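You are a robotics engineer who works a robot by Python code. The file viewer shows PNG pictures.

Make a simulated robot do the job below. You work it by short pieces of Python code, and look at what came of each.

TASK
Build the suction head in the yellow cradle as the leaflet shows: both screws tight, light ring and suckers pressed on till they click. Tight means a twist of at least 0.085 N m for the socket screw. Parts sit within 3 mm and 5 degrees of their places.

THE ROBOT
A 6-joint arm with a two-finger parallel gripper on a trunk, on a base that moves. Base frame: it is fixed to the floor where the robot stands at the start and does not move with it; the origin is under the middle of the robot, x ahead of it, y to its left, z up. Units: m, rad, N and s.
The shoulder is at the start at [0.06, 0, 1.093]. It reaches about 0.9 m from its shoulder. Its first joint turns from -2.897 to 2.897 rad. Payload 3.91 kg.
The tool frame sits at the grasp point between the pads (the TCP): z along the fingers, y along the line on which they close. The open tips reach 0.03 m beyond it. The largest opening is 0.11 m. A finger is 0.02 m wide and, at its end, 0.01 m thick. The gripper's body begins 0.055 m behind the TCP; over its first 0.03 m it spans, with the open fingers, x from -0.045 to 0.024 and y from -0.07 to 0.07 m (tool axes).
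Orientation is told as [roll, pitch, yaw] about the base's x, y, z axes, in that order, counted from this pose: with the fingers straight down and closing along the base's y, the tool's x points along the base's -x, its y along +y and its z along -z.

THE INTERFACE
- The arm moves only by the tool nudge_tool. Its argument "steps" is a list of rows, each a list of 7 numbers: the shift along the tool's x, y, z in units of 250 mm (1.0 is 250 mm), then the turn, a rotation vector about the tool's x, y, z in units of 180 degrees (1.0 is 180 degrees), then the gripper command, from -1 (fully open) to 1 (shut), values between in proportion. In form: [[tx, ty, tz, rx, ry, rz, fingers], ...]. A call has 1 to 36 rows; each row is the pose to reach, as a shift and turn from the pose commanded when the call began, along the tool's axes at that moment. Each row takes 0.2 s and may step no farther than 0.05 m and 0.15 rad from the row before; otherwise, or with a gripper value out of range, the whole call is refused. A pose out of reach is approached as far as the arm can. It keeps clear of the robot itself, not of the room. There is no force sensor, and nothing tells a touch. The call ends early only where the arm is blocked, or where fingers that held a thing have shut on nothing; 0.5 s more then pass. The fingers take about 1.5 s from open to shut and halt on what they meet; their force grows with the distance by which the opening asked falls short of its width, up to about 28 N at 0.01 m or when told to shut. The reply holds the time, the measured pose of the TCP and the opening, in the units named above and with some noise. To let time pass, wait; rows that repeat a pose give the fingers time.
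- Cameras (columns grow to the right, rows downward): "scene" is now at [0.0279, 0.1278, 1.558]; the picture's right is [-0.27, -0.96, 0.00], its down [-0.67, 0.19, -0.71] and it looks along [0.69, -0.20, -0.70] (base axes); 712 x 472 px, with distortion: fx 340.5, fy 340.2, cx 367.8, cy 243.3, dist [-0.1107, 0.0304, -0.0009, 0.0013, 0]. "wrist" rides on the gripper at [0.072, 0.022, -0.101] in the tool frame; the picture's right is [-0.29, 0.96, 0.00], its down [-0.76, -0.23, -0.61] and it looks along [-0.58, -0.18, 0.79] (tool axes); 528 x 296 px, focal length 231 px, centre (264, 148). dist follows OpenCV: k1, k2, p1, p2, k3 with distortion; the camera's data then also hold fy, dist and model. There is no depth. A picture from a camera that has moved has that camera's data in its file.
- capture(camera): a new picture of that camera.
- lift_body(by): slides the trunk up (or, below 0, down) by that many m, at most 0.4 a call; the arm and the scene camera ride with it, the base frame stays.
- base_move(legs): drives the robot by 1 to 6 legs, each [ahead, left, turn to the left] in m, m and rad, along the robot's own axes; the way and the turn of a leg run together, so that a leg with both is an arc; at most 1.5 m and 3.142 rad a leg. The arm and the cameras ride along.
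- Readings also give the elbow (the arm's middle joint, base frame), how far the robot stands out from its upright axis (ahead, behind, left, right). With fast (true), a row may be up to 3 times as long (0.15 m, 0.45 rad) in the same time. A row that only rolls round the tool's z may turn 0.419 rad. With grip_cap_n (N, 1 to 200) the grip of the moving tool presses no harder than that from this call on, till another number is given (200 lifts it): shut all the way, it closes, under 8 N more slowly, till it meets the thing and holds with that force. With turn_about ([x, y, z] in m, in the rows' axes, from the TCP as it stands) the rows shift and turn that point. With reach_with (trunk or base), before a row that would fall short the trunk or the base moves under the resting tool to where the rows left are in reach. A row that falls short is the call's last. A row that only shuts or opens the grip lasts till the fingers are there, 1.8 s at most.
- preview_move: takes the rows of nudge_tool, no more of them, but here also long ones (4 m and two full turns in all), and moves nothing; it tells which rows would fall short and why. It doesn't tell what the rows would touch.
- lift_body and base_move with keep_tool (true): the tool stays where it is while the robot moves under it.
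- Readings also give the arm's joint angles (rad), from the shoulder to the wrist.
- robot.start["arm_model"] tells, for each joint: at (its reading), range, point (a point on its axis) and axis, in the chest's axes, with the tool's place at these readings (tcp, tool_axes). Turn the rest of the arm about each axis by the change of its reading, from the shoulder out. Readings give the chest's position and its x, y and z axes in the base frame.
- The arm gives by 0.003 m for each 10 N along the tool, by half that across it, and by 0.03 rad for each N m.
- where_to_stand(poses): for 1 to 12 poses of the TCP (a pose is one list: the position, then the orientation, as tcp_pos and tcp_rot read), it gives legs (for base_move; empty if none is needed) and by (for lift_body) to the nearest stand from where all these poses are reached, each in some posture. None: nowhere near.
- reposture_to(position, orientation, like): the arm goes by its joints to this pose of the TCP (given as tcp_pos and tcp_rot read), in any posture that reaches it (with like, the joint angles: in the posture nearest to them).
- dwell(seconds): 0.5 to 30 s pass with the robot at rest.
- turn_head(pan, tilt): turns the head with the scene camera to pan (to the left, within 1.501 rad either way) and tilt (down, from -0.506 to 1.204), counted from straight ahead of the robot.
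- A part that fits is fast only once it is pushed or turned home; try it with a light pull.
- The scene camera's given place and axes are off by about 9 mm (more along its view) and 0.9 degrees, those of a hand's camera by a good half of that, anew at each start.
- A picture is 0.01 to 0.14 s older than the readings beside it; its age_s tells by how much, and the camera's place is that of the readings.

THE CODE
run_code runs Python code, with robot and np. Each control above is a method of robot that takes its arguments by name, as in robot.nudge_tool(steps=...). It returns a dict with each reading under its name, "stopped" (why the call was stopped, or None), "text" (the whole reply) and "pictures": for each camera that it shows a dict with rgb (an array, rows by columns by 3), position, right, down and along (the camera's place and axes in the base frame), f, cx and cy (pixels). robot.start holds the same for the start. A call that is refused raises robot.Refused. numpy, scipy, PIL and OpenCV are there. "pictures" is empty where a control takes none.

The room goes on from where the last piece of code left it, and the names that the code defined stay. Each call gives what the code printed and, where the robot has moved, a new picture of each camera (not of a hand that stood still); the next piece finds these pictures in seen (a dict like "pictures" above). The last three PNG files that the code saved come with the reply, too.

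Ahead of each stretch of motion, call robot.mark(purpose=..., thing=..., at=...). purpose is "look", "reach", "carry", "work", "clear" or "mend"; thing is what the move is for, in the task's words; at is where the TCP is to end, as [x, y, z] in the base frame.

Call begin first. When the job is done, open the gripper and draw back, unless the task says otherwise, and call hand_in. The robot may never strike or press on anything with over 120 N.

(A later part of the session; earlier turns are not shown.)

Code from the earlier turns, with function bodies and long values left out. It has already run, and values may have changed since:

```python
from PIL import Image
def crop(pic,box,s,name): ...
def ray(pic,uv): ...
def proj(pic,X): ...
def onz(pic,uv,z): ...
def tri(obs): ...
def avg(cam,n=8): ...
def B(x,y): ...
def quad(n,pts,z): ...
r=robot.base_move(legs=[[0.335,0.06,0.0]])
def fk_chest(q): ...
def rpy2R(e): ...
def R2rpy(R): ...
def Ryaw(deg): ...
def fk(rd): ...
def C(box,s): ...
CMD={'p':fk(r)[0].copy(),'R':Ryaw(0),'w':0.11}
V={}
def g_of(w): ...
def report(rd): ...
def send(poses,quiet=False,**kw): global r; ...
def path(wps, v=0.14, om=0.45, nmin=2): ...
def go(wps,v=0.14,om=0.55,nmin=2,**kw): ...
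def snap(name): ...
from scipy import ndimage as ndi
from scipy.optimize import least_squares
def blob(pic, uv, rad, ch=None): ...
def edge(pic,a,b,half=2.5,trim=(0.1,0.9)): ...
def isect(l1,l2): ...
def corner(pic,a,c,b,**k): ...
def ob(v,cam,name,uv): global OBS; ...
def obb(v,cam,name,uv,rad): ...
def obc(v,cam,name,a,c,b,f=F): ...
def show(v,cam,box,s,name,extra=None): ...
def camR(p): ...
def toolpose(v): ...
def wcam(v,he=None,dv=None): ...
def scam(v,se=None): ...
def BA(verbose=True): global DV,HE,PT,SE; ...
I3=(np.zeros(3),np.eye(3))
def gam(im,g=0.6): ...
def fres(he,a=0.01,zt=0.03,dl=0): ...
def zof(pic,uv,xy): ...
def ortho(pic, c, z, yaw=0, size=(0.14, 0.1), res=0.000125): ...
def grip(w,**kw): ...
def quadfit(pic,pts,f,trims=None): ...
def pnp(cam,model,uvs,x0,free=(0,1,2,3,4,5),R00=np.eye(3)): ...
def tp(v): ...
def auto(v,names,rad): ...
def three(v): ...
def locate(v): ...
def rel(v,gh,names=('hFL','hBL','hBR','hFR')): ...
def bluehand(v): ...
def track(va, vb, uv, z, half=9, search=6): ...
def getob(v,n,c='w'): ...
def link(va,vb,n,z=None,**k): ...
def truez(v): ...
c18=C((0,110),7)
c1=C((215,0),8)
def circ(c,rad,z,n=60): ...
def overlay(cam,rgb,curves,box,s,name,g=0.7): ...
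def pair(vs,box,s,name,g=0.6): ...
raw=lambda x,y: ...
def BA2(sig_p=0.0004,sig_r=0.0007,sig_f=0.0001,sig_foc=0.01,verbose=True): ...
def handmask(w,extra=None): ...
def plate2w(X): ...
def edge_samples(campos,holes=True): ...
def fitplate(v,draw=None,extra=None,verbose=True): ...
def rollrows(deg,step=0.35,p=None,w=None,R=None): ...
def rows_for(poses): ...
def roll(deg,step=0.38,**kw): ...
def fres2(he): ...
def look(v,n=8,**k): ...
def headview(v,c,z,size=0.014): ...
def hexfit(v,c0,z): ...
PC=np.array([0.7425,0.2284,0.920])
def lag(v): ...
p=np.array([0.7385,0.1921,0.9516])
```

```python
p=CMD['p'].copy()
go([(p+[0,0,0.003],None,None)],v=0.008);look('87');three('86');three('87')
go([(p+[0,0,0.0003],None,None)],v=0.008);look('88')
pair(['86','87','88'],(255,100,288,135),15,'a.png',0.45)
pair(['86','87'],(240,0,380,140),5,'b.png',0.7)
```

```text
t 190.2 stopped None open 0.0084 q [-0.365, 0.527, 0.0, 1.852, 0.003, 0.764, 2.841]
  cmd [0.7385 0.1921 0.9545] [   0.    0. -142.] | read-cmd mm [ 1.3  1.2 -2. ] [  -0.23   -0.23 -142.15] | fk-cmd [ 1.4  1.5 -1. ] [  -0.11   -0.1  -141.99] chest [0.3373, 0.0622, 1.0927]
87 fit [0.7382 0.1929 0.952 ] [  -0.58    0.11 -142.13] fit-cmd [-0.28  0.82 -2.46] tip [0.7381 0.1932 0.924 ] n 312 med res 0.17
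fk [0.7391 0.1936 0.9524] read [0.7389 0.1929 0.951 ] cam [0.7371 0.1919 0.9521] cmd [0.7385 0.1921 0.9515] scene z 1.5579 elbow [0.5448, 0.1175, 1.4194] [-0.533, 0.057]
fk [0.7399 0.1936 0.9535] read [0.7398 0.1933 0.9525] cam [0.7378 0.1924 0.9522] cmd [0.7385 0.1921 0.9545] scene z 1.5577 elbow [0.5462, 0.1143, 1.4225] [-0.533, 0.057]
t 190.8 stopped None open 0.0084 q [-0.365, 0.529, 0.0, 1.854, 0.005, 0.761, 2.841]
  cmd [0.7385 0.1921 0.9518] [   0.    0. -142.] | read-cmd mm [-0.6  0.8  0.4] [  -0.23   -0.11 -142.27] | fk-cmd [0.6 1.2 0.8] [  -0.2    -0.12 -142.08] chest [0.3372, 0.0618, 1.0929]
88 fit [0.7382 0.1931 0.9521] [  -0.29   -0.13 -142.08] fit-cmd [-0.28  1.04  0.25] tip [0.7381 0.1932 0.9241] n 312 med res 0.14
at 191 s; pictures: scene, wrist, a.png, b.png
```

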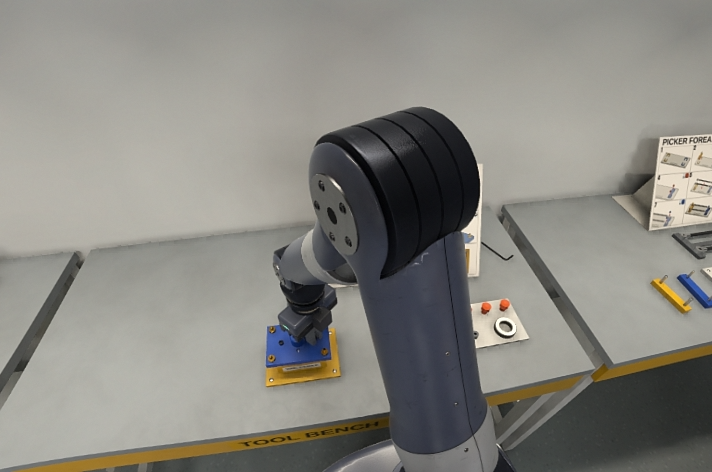

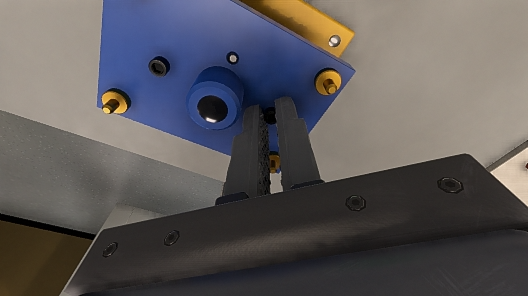

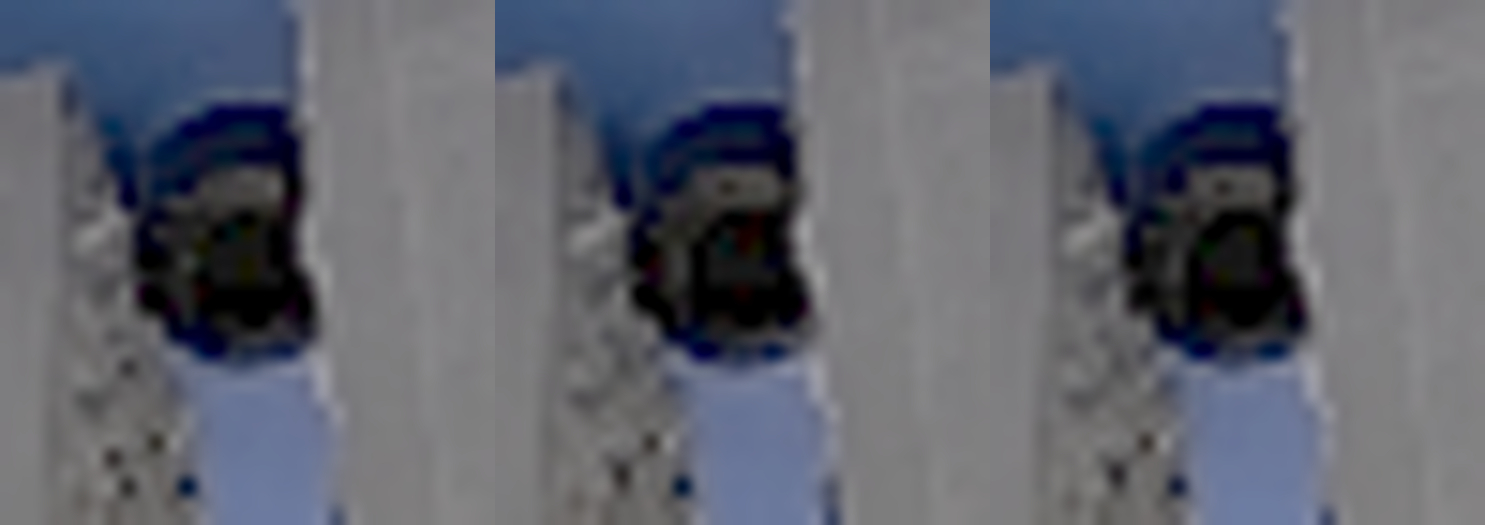

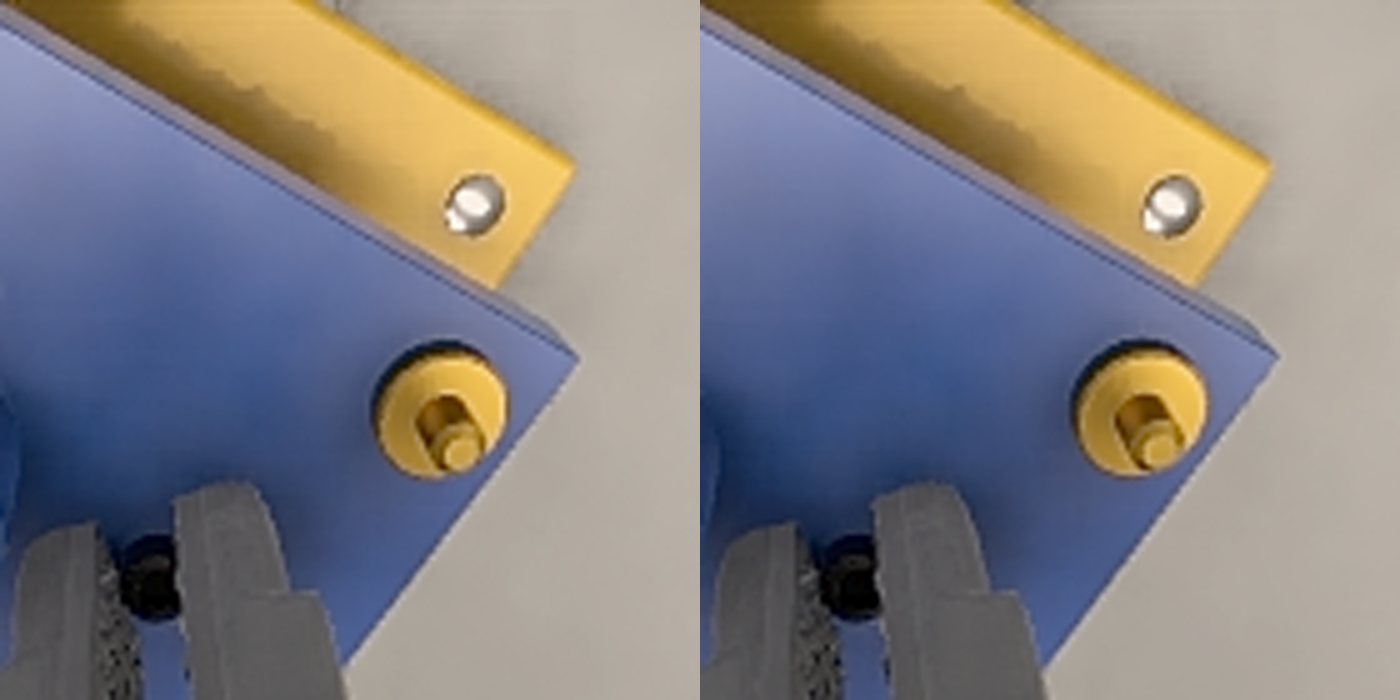

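```python
p=np.array([0.7385,0.1921,0.9515])
send([(p,CMD['R'],0),(p,CMD['R'],0.014)],quiet=True);look('89',12)
roll(180,quiet=True);grip(0,quiet=True);look('90');print(r['opening'],lag('90'))
roll(-100,0.25,quiet=True);look('91');print('   opening',r['opening'],'lag',lag('91'),V['91']['w']['age_s'])
robot.mark(purpose='clear',thing='second screw',at=[0.738,0.185,1.0])
grip(0.014,quiet=True);look('92',12);print(lag('92'))
go([([0.7385,0.1918,0.985],None,0.014),([0.737,0.183,1.0],-58,0.02)],v=0.09);look('93')
X2=np.array([0.7383,0.1932,0.926])
Image.fromarray(np.hstack([headview(v,X2,0.926) for v in('76','81','89','92')])).save('a.png')
crop(gam(V['93']['w']['rgb'],0.7),(180,0,400,150),5,'b.png')
crop(gam(V['63']['w']['rgb'],0.7),(60,0,260,190),6,'c.png')
```

```text
89 fit [0.7384 0.193  0.9515] [  -0.22   -0.21 -142.07] fit-cmd [-0.06  0.9   0.04] tip [0.7383 0.193  0.9235] n 306 med res 0.13
90 fit [0.7382 0.1926 0.9524] [-0.17  0.04 38.32] fit-cmd [-0.28  0.51  0.87] tip [0.7383 0.1925 0.9244] n 285 med res 0.15
0.0085 0.18
91 fit [0.7388 0.1929 0.9521] [ -0.25   0.06 -61.42] fit-cmd [0.35 0.76 0.59] tip [0.7387 0.1928 0.9241] n 255 med res 0.1
   opening 0.009 lag 0.12 0.043
92 fit [0.7386 0.1933 0.9519] [ -0.31   0.06 -61.52] fit-cmd [0.09 1.23 0.36] tip [0.7384 0.1933 0.9239] n 249 med res 0.1
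0.04
t 198.3 stopped None open 0.02 q [-0.347, 0.412, 0.0, 1.829, 0.0, 0.902, 1.36]
  cmd [0.737 0.183 1.   ] [  0.   0. -58.] | read-cmd mm [0.3 1.  0.1] [ -0.17  -0.06 -57.98] | fk-cmd [0.7 2.3 1.1] [ -0.11  -0.02 -58.04] chest [0.337, 0.0619, 1.0928]
93 fit [0.7365 0.1847 1.0007] [ -0.14  -0.02 -57.58] fit-cmd [-0.5   1.68  0.72] tip [0.7364 0.1846 0.9727] n 258 med res 0.11
at 198 s; pictures: scene, wrist, a.png, b.png, c.png
```

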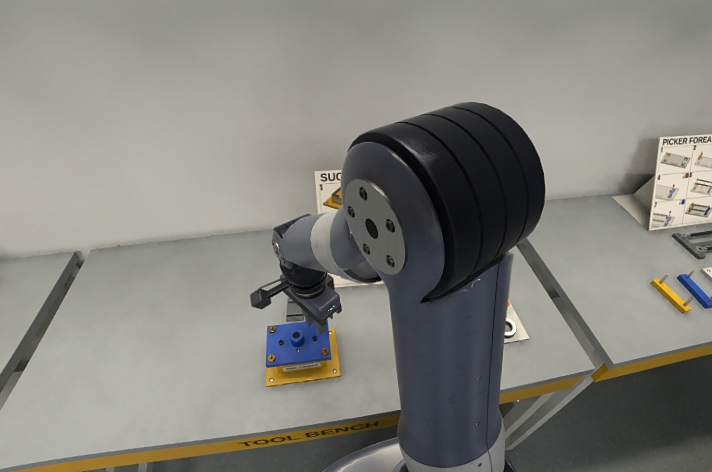

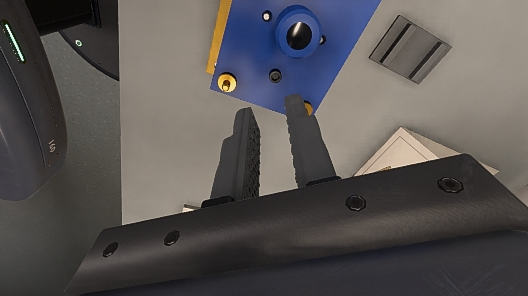

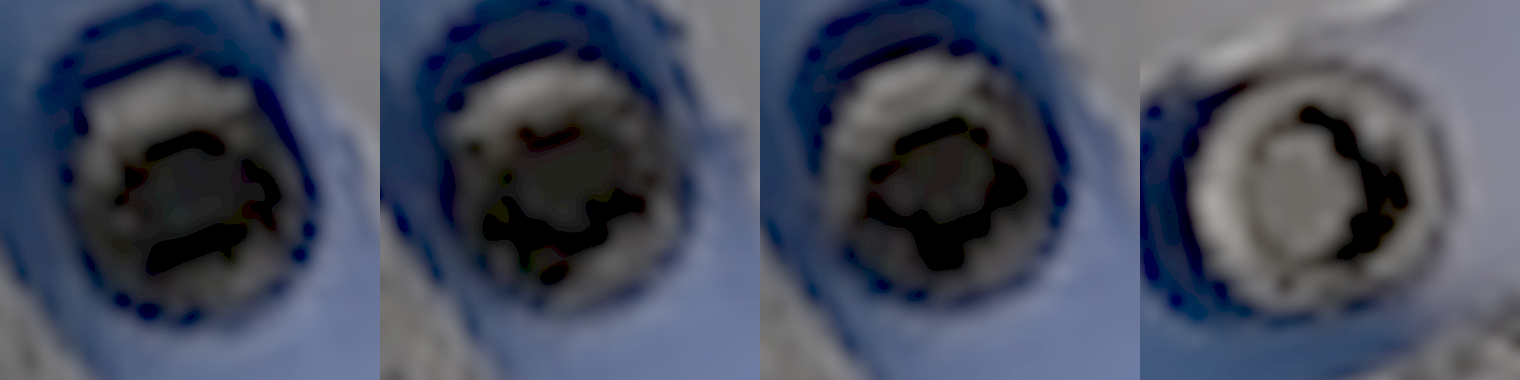

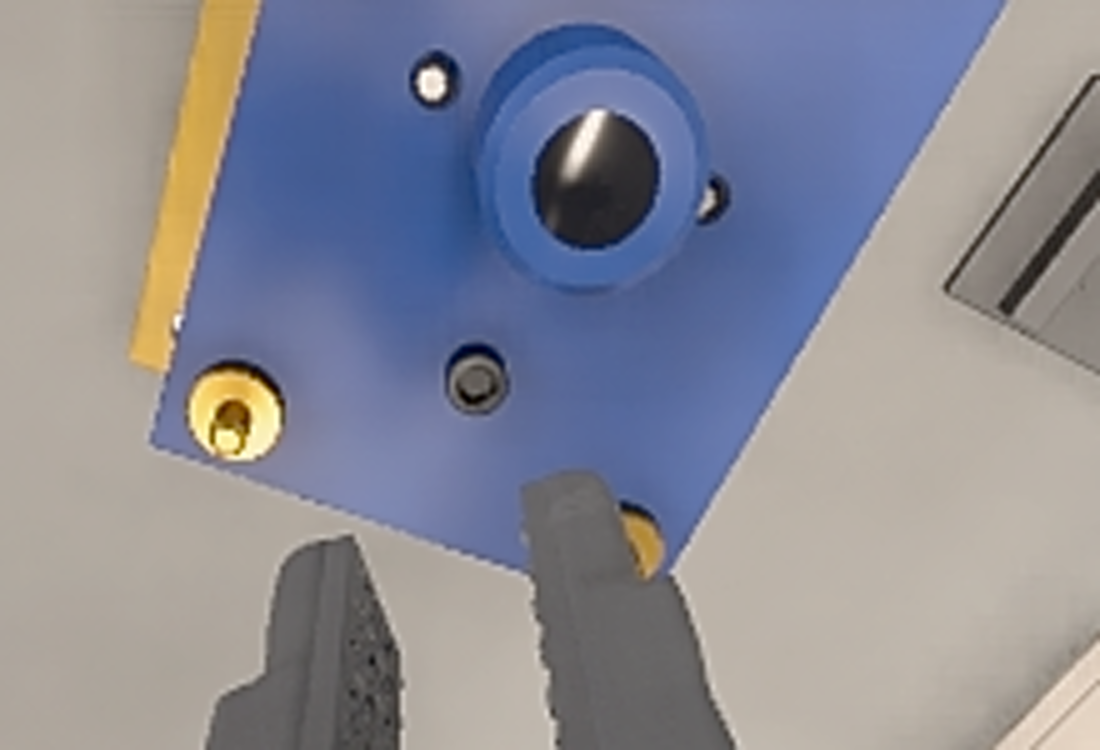

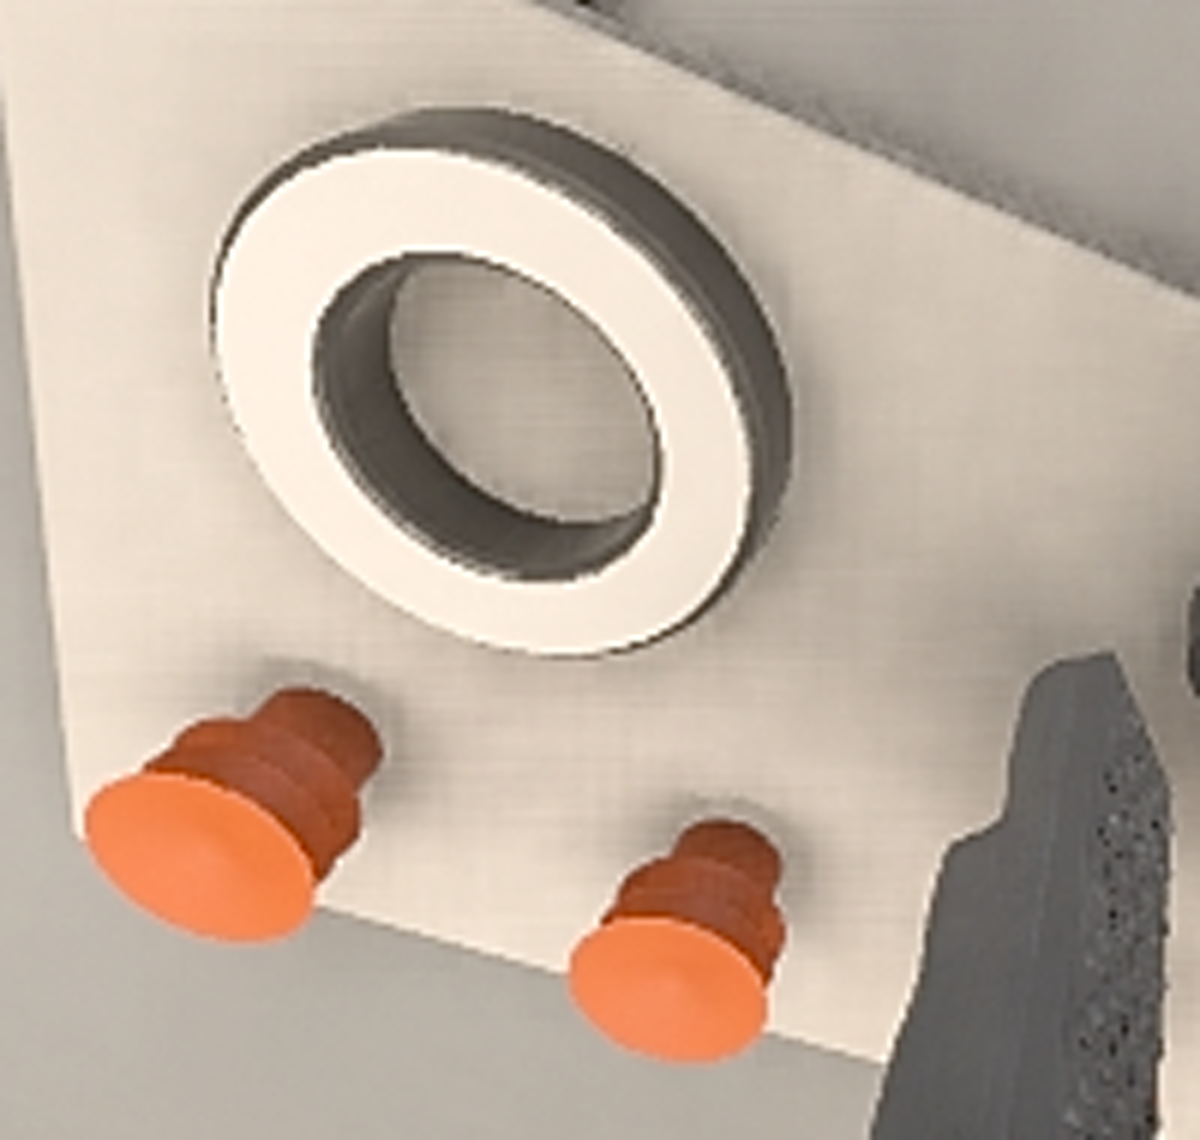

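```python
def edgepts(cam,X,X2,half,mask=None):
    im=cam['rgb'].astype(float);u=proj(cam,X);t=proj(cam,X2)-u;n=np.c_[-t[:,1],t[:,0]];n/=np.linalg.norm(n,axis=1)[:,None]
    ok=(u[:,0]>3)&(u[:,0]<524)&(u[:,1]>3)&(u[:,1]<292)
    if mask is not None: ok[ok]=mask[u[ok,1].astype(int),u[ok,0].astype(int)]==0
    if ok.sum()==0: return np.zeros(0,int),np.zeros((0,2)),np.zeros((0,2))
    g=np.arange(-half-1.5,half+1.51,0.1);q=u[ok,None]+g[None,:,None]*n[ok,None]
    pr=np.stack([ndi.map_coordinates(im[...,c],[q[...,1],q[...,0]],order=1,mode='nearest') for c in range(3)],-1)
    d=np.linalg.norm(ndi.gaussian_filter1d(pr,5,axis=1,order=1,mode='nearest'),axis=2)[:,15:-15];k=d.argmax(1);good=(k>0)&(k<d.shape[1]-1)
    return np.where(ok)[0][good],(u[ok]+g[15:-15][k,None]*n[ok])[good],n[ok][good]
AA=np.linspace(0,2*np.pi,72,endpoint=False)
def cpts(x,da=0): return np.c_[x[0]+x[3]*np.cos(AA+da),x[1]+x[3]*np.sin(AA+da),np.full(72,x[2])]
def fitcirc(cams,masks,x0,free=(0,1,2,3),halves=(3,2,1.5)):
    x=np.array(x0,float);free=list(free)
    for h in halves:
        E=[edgepts(c,cpts(x),cpts(x,0.01),h,m) for c,m in zip(cams,masks)]
        def f(y):
            z=x.copy();z[free]=y;P=cpts(z);return np.concatenate([((proj(c,P[i])-m)*n).sum(1) for c,(i,m,n) in zip(cams,E) if len(i)])
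        s=least_squares(f,x[free],loss='soft_l1',f_scale=0.3,x_scale=0.001);x[free]=s.x
    print('circle',x,'n',len(s.fun),'res',np.median(np.abs(s.fun)).round(2));return x
ob('63','w','s2',C((220,70),10)(504,503));obc('63','w','tFL',(200,18),(387,106),(345,156),f=raw);BA(False)
c63=C((60,0),6)
print(tri([(wcam('1'),c1(336,255)),(wcam('18'),c18(245,705)),(wcam('63'),c63(487,420))]))
print(tri([(wcam('1'),c1(301,567)),(wcam('18'),c18(452,967)),(wcam('63'),c63(200,857))]))
vs=['1','26','27','62','63','18'];cams=[wcam(v) for v in vs];masks=[handmask(V[v]['rd']['opening']) for v in vs]
SK=[]
for uvv in [(1015,420),(772,469),(533,520),(301,567)]:
    SK.append(fitcirc(cams,masks,[*onz(wcam('1'),c1(*uvv),0.885),0.011]))
RG=fitcirc(cams,masks,[*onz(wcam('1'),c1(336,255),0.869),0.0155])
w=wcam('63');overlay(w,w['rgb'],[cpts(RG),circ(RG,0.026,RG[2]-0.001),circ(RG,0.026,0.857)]+[k for s in SK for k in(cpts(s),circ(s,0.0065,0.857))],(60,0,260,190),6,'a.png')
w=wcam('20');overlay(w,w['rgb'],[k for s in SK[2:] for k in(cpts(s),circ(s,0.0065,0.857),circ(s,0.0095,0.872),circ(s,0.0095,0.878))],(10,245,100,296),14,'b.png')
```

```text
HE mm/mrad [ 0.5393 -4.6158  1.4852 -9.0861 -2.5883  9.727 ] sd [0.223  0.1844 0.2508 1.1607 0.9473 0.7157]
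SE [ 4.399  -1.3148 -3.7129 -4.5514  0.0846 -8.0678]
rms 0.18664131769608186 [(('4', 'w', 'cBL'), array([ 0.9, -0.2])), (('0', 's', 'cBR'), array([0.9, 1.2])), (('3', 'w', 'eFL'), array([ 0.9, -0.2])), (('12', 'w', 'eFR'), array([0.5, 0.8])), (('27', 'w', 's2'), array([-0.4,  1. ]))]
(array([ 0.6805, -0.2469,  0.8701]), [0.0005284279349449919, 0.0002723887978606508, 0.00040833983281425654])
(array([ 0.7335, -0.272 ,  0.8833]), [0.00035189973350940927, 4.733694531961247e-05, 0.0003151851023474388])
circle [ 0.748  -0.1237  0.8845  0.0118] n 83 res 0.36
circle [ 0.7436 -0.173   0.8836  0.0115] n 209 res 0.14
circle [ 0.738  -0.2223  0.8842  0.0114] n 356 res 0.2
circle [ 0.7336 -0.272   0.8835  0.0114] n 296 res 0.2
circle [ 0.6809 -0.2466  0.8708  0.0161] n 334 res 0.2
at 198 s; pictures: a.png, b.png
```

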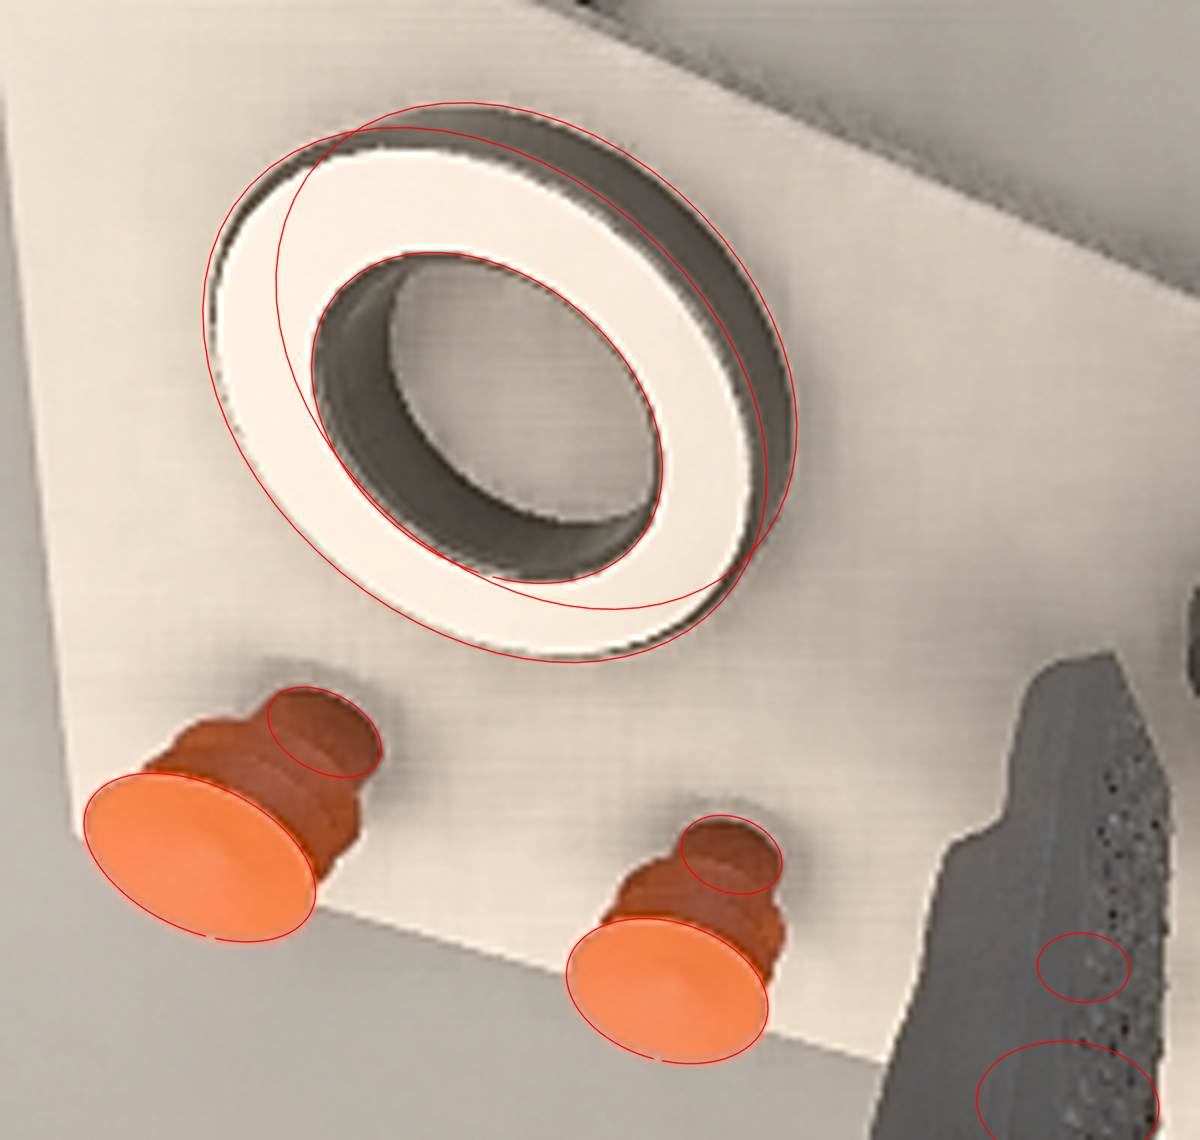

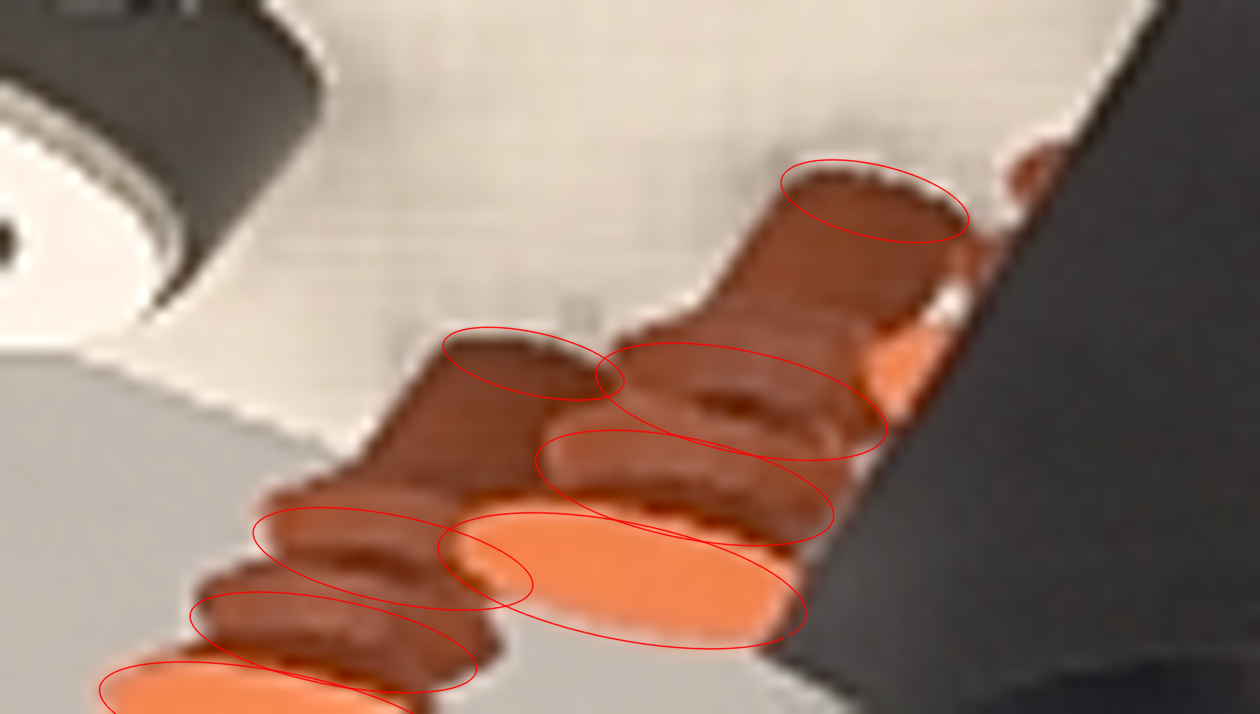

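```python
robot.mark(purpose='reach',thing='light ring',at=[0.6808,-0.2467,0.892])
go([([0.71,-0.03,1.0],-77,0.045),([0.683,-0.232,0.968],-94,0.066),([0.6806,-0.2467,0.925],-96,0.066)],v=0.16);snap('94');three('94')
def handcirc(v,x0,free=(0,1,2),**k):
    cam=wcam(I3);cam['rgb']=V[v]['w']['rgb'];return fitcirc([cam],[handmask(V[v]['rd']['opening'])],x0,free,**k)
x=handcirc('94',[0,0,0.055,0.0161]);x=handcirc('94',[x[0],x[1],tp('94')[0][2]-0.8705,0.0161],(0,1,3))
overlay(wcam(I3),V['94']['w']['rgb'],[cpts(x)],(170,20,380,180),5,'a.png')
```

```text
t 202.1 stopped None open 0.0668 q [0.824, 0.684, 0.0, 1.686, 0.002, 0.775, 0.848]
  cmd [ 0.6806 -0.2467  0.925 ] [  0.   0. -96.] | read-cmd mm [ 1.9 -1.6  0.3] [ -0.11   0.23 -95.91] | fk-cmd [0.4 0.1 1.3] [ -0.1    0.2  -95.88] chest [0.3366, 0.0603, 1.092]
fk [ 0.681  -0.2466  0.9263] read [ 0.6825 -0.2483  0.9253] cam [ 0.6811 -0.2468  0.9261] cmd [ 0.6806 -0.2467  0.925 ] scene z 1.558 elbow [0.537, -0.0905, 1.3954] [-0.533, 0.057]
circle [0.0005 0.0003 0.0551 0.0161] n 72 res 0.1
circle [0.0004 0.0003 0.0554 0.0161] n 72 res 0.1
at 202 s; pictures: scene, wrist, a.png
```

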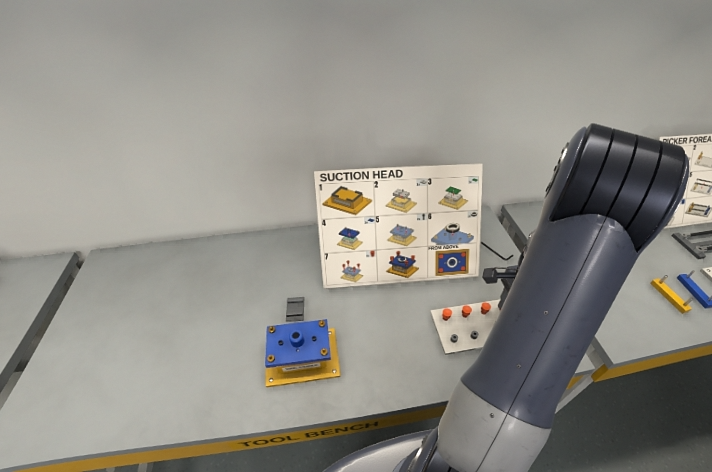

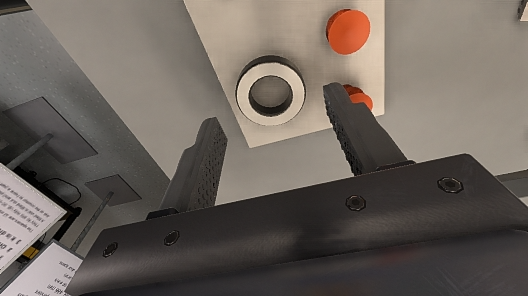

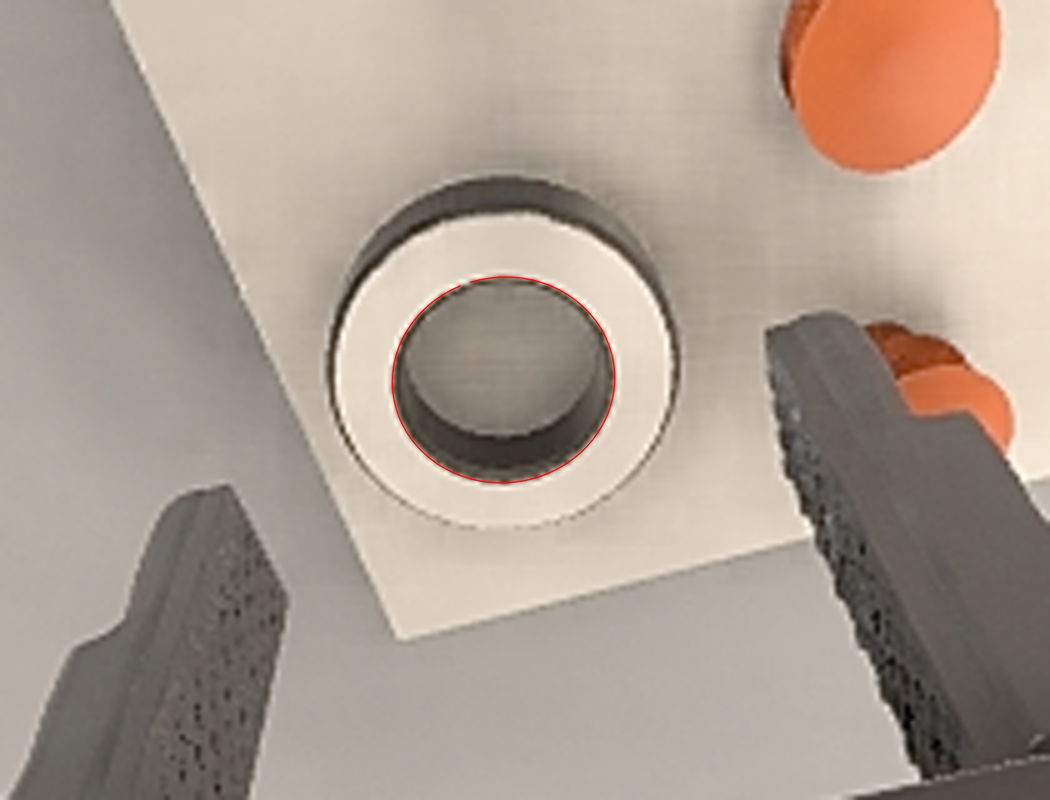

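```python
p=CMD['p']+CMD['R']@[0.0004,0.0003,0];p[2]=0.8908
go([(p,None,None)],v=0.05);grip(0);snap('95')
assert 0.047<r['opening']<0.053
handcirc('95',[0,0,0.021,0.0161])
robot.mark(purpose='carry',thing='light ring',at=[0.7425,0.2284,0.955])
go([(p+[0.001,0.004,0.06],None,None),([0.70,-0.09,1.015],None,None),([0.739,0.20,1.012],None,None),([0.7425,0.2274,0.985],None,None)],v=0.16)
pf,Rf=look('96',extra=np.r_[circ([0,0],0.026,0.021),circ([0,0],0.026,0.035)]);rh=handcirc('96',[0,0,0.021,0.0161]);print('ring',pf+Rf@rh[:3],'boss',PC)
overlay(wcam(I3),V['96']['w']['rgb'],[cpts(rh)],(170,20,380,180),5,'a.png')
```

```text
t 203.2 stopped None open 0.0668 q [0.822, 0.763, 0.0, 1.693, 0.002, 0.688, 0.85]
  cmd [ 0.6809 -0.2463  0.8908] [  0.   0. -96.] | read-cmd mm [2.1 0.4 0.6] [ -0.11   0.23 -95.91] | fk-cmd [0.7 0.1 0.9] [ -0.07   0.16 -95.89] chest [0.3366, 0.0602, 1.092]
t 204.3 stopped None open 0.0511 q [0.822, 0.763, 0.0, 1.695, 0.002, 0.688, 0.852]
  cmd [ 0.6809 -0.2463  0.8908] [  0.   0. -96.] | read-cmd mm [2.  0.6 0.3] [ -0.11   0.23 -95.91] | fk-cmd [0.  0.8 0.5] [ -0.16   0.24 -96.  ] chest [0.3366, 0.0602, 1.092]
circle [-0.      0.0002  0.0203  0.0161] n 72 res 0.1
t 209.1 stopped None open 0.0511 q [-0.445, 0.49, 0.0, 1.772, 0.005, 0.88, 2.115]
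  cmd [0.7425 0.2274 0.985 ] [  0.   0. -96.] | read-cmd mm [ 1.4  0.  -0.3] [ -0.11   0.17 -95.91] | fk-cmd [ 1.  -0.7  1.3] [ -0.14   0.12 -95.87] chest [0.3371, 0.0605, 1.0935]
96 fit [0.7426 0.228  0.9854] [ -0.11   0.17 -95.6 ] fit-cmd [0.09 0.64 0.37] tip [0.7425 0.2281 0.9574] n 192 med res 0.1
circle [-0.0002  0.0001  0.0205  0.0161] n 72 res 0.1
ring [0.7427 0.2279 0.9649] boss [0.7425 0.2284 0.92  ]
at 209 s; pictures: scene, wrist, a.png
```

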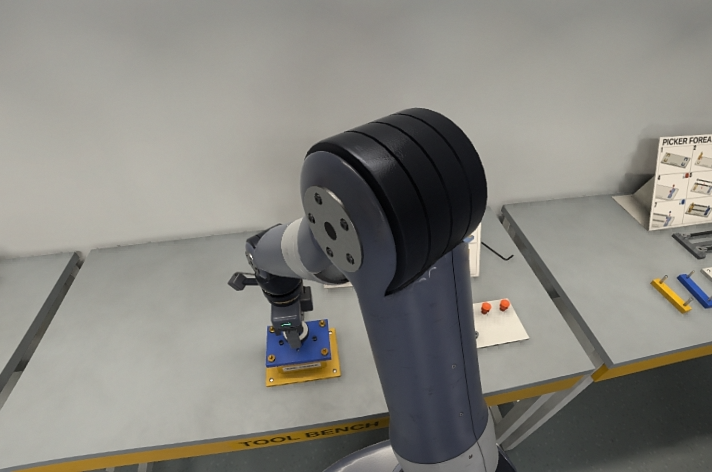

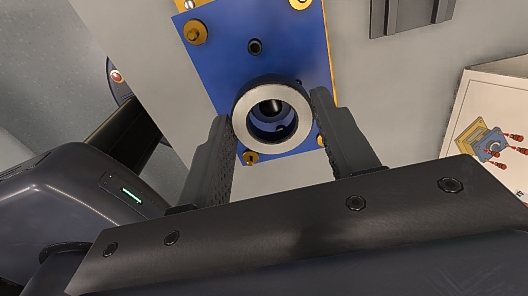

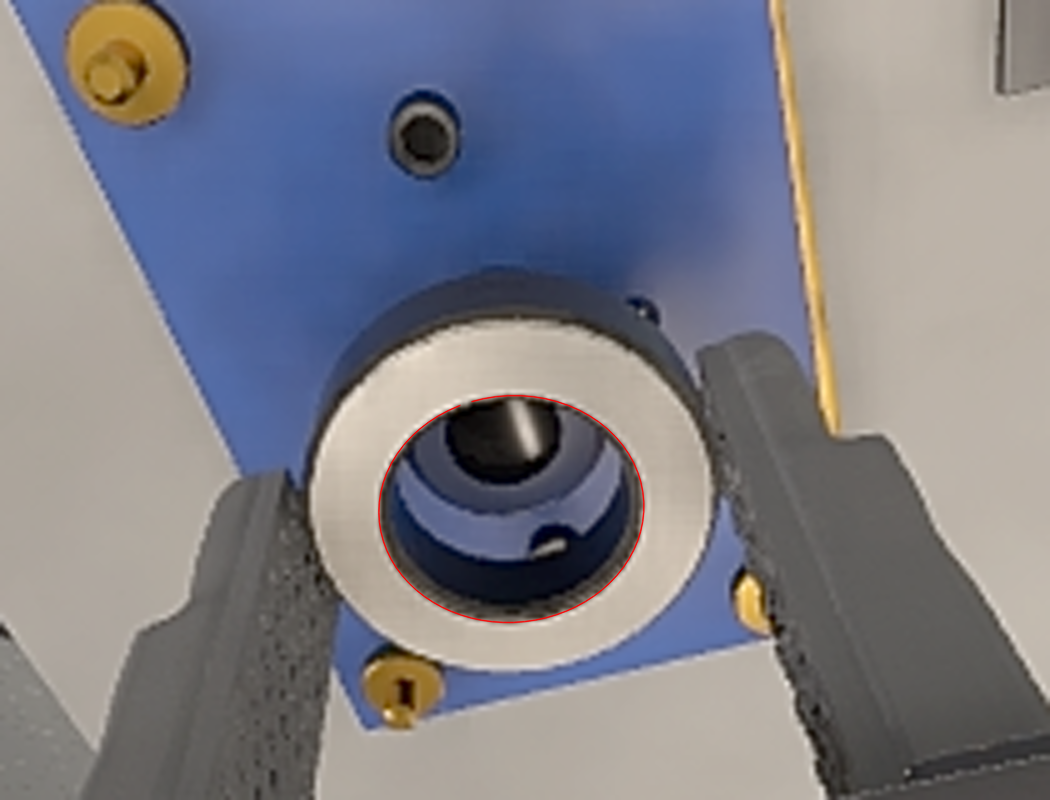

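```python
RX=np.r_[circ([0,0],0.026,0.019),circ([0,0],0.026,0.035)]
go([([0.7423,0.2278,0.978],None,None),([0.7423,0.2278,0.968],None,None)],v=0.025);p,_=look('97',extra=RX)
if p[2]<0.9700:
    robot.mark(purpose='work',thing='light ring',at=[0.7425,0.2284,0.9548])
    go([([0.7423,0.2278,0.954],None,None)],v=0.02);p,_=look('98',extra=RX);handcirc('98',rh)
pair([v for v in('96','97','98') if v in V],(215,60,330,175),4.5,'a.png',0.7)
```

```text
t 210.1 stopped None open 0.0511 q [-0.447, 0.527, 0.0, 1.784, 0.005, 0.831, 2.117]
  cmd [0.7423 0.2278 0.968 ] [  0.   0. -96.] | read-cmd mm [1.2 0.1 0.2] [ -0.17   0.23 -95.91] | fk-cmd [ 1.2 -0.2  1.2] [ -0.14   0.11 -95.88] chest [0.3371, 0.0606, 1.0935]
97 fit [0.7425 0.229  0.9686] [ -0.17   0.13 -95.53] fit-cmd [0.23 1.19 0.56] tip [0.7425 0.2291 0.9406] n 221 med res 0.1
t 211.1 stopped None open 0.0511 q [-0.449, 0.555, 0.0, 1.792, 0.005, 0.794, 2.117]
  cmd [0.7423 0.2278 0.954 ] [  0.   0. -96.] | read-cmd mm [-0.1  1.   2.5] [ -0.11   0.23 -95.91] | fk-cmd [1.2 0.6 2.8] [ -0.08   0.13 -95.77] chest [0.3371, 0.0606, 1.0936]
98 fit [0.742  0.2292 0.956 ] [ -0.1    0.14 -95.56] fit-cmd [-0.25  1.44  1.98] tip [0.742  0.2293 0.928 ] n 224 med res 0.1
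circle [0.0003 0.0003 0.0196 0.0161] n 52 res 0.13
at 211 s; pictures: scene, wrist, a.png
```

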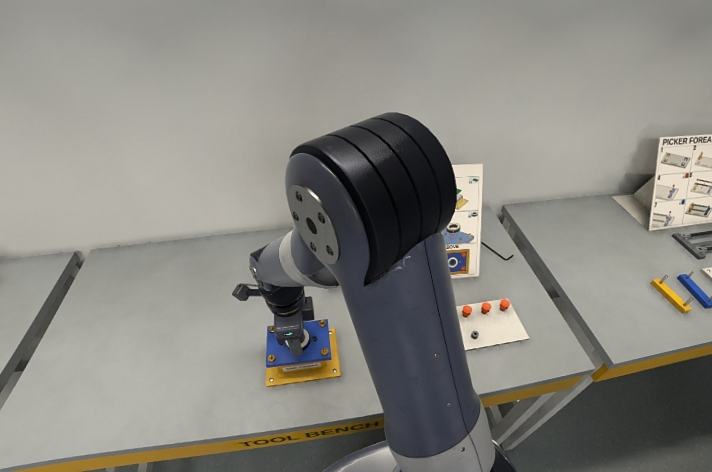

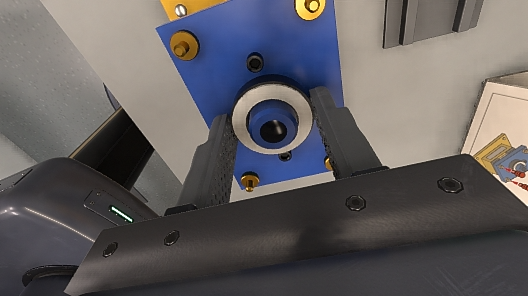

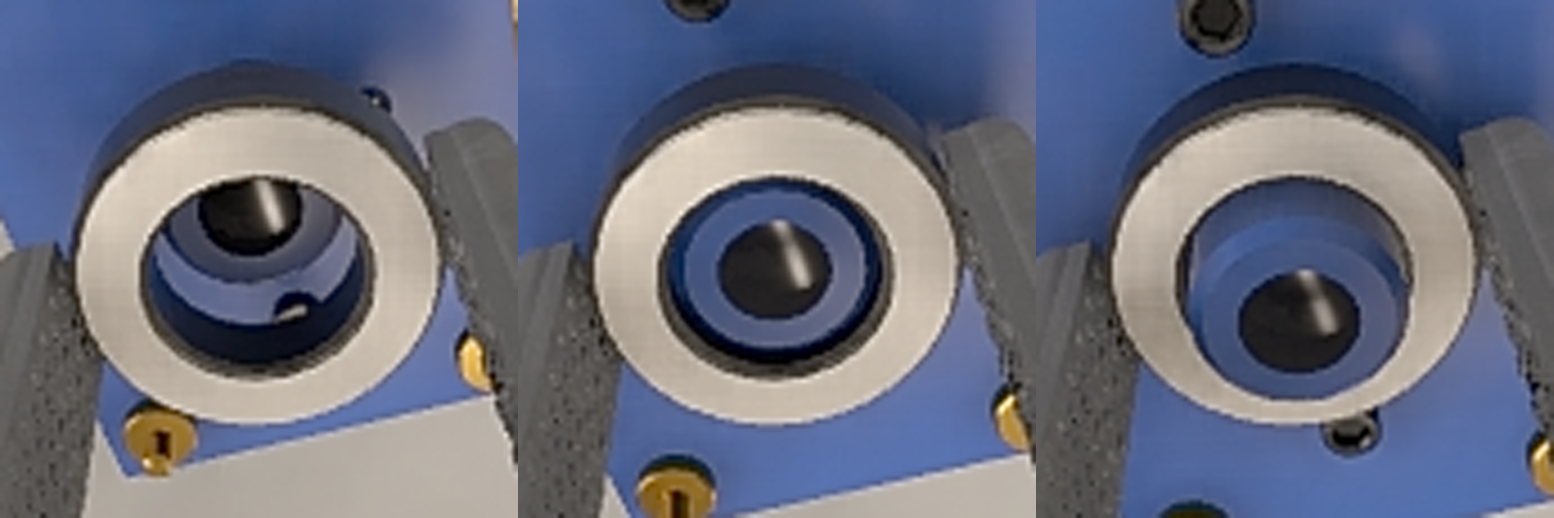

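```python
go([([0.7424,0.2274,0.9465],None,None)],v=0.01);p,_=look('99',extra=RX);handcirc('99',rh);three('99')
pair(['98','99'],(215,60,330,175),6,'a.png',0.7)
```

```text
t 212.0 stopped None open 0.0511 q [-0.445, 0.559, 0.0, 1.791, 0.009, 0.789, 2.114]
  cmd [0.7424 0.2274 0.9465] [  0.   0. -96.] | read-cmd mm [0.7 1.7 7.8] [  0.     0.34 -95.8 ] | fk-cmd [0.7 0.5 9.5] [ -0.02   0.35 -95.98] chest [0.3354, 0.0605, 1.0937]
99 fit [0.7426 0.2294 0.9552] [ -0.03   0.28 -95.59] fit-cmd [0.15 1.98 8.66] tip [0.7426 0.2295 0.9272] n 229 med res 0.1
circle [-0.0002  0.0001  0.0206  0.0161] n 59 res 0.11
fk [0.7431 0.2279 0.956 ] read [0.7431 0.2291 0.9543] cam [0.7428 0.2285 0.9548] cmd [0.7424 0.2274 0.9465] scene z 1.5583 elbow [0.5453, 0.1327, 1.4167] [-0.533, 0.057]
at 212 s; pictures: scene, wrist, a.png
```

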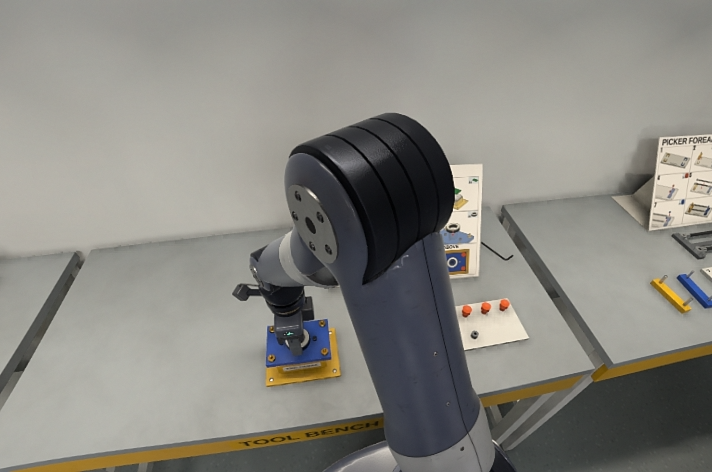

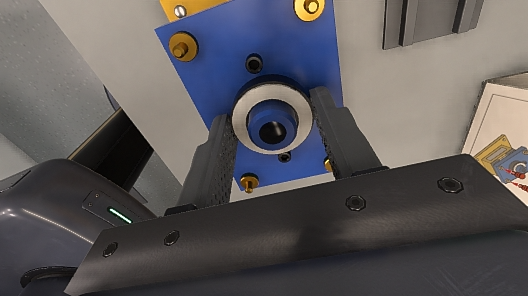

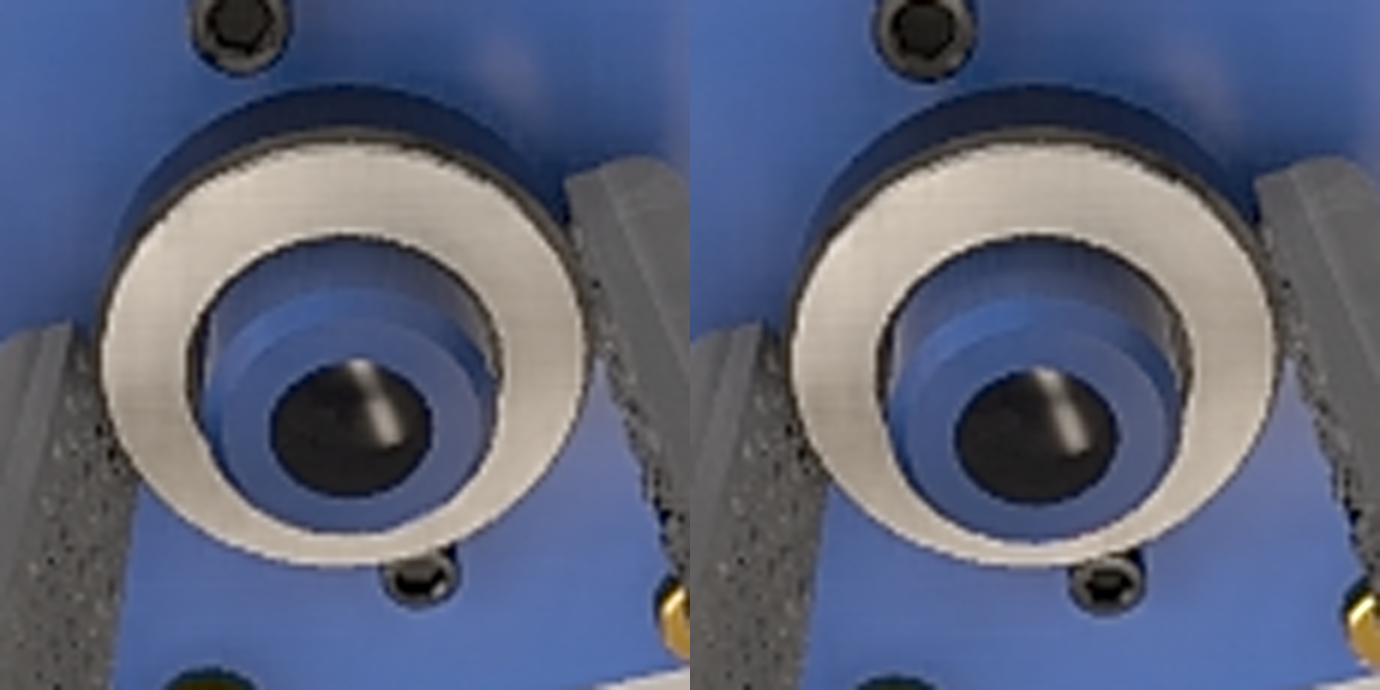

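```python
go([([0.7424,0.2274,0.9585],None,None)],v=0.012);p,_=look('100',extra=RX);handcirc('100',rh);three('100')
pair(['99','100'],(140,0,340,175),3.5,'a.png',0.7)
```

```text
t 213.5 stopped None open 0.0511 q [-0.449, 0.548, 0.0, 1.794, 0.003, 0.796, 2.117]
  cmd [0.7424 0.2274 0.9585] [  0.   0. -96.] | read-cmd mm [ 1.8  0.8 -1.9] [  0.     0.11 -95.8 ] | fk-cmd [ 0.8  0.4 -1. ] [  0.08   0.15 -95.7 ] chest [0.3371, 0.0604, 1.0922]
100 fit [0.7425 0.2299 0.9553] [  0.12  -0.75 -95.68] fit-cmd [ 0.06  2.54 -3.23] tip [0.7425 0.2296 0.9273] n 226 med res 0.14
circle [-0.0002  0.0002  0.0202  0.0161] n 59 res 0.14
fk [0.7432 0.2278 0.9575] read [0.7442 0.2282 0.9566] cam [0.7427 0.2269 0.9567] cmd [0.7424 0.2274 0.9585] scene z 1.5577 elbow [0.5461, 0.1285, 1.4223] [-0.533, 0.057]
at 214 s; pictures: scene, wrist, a.png
```

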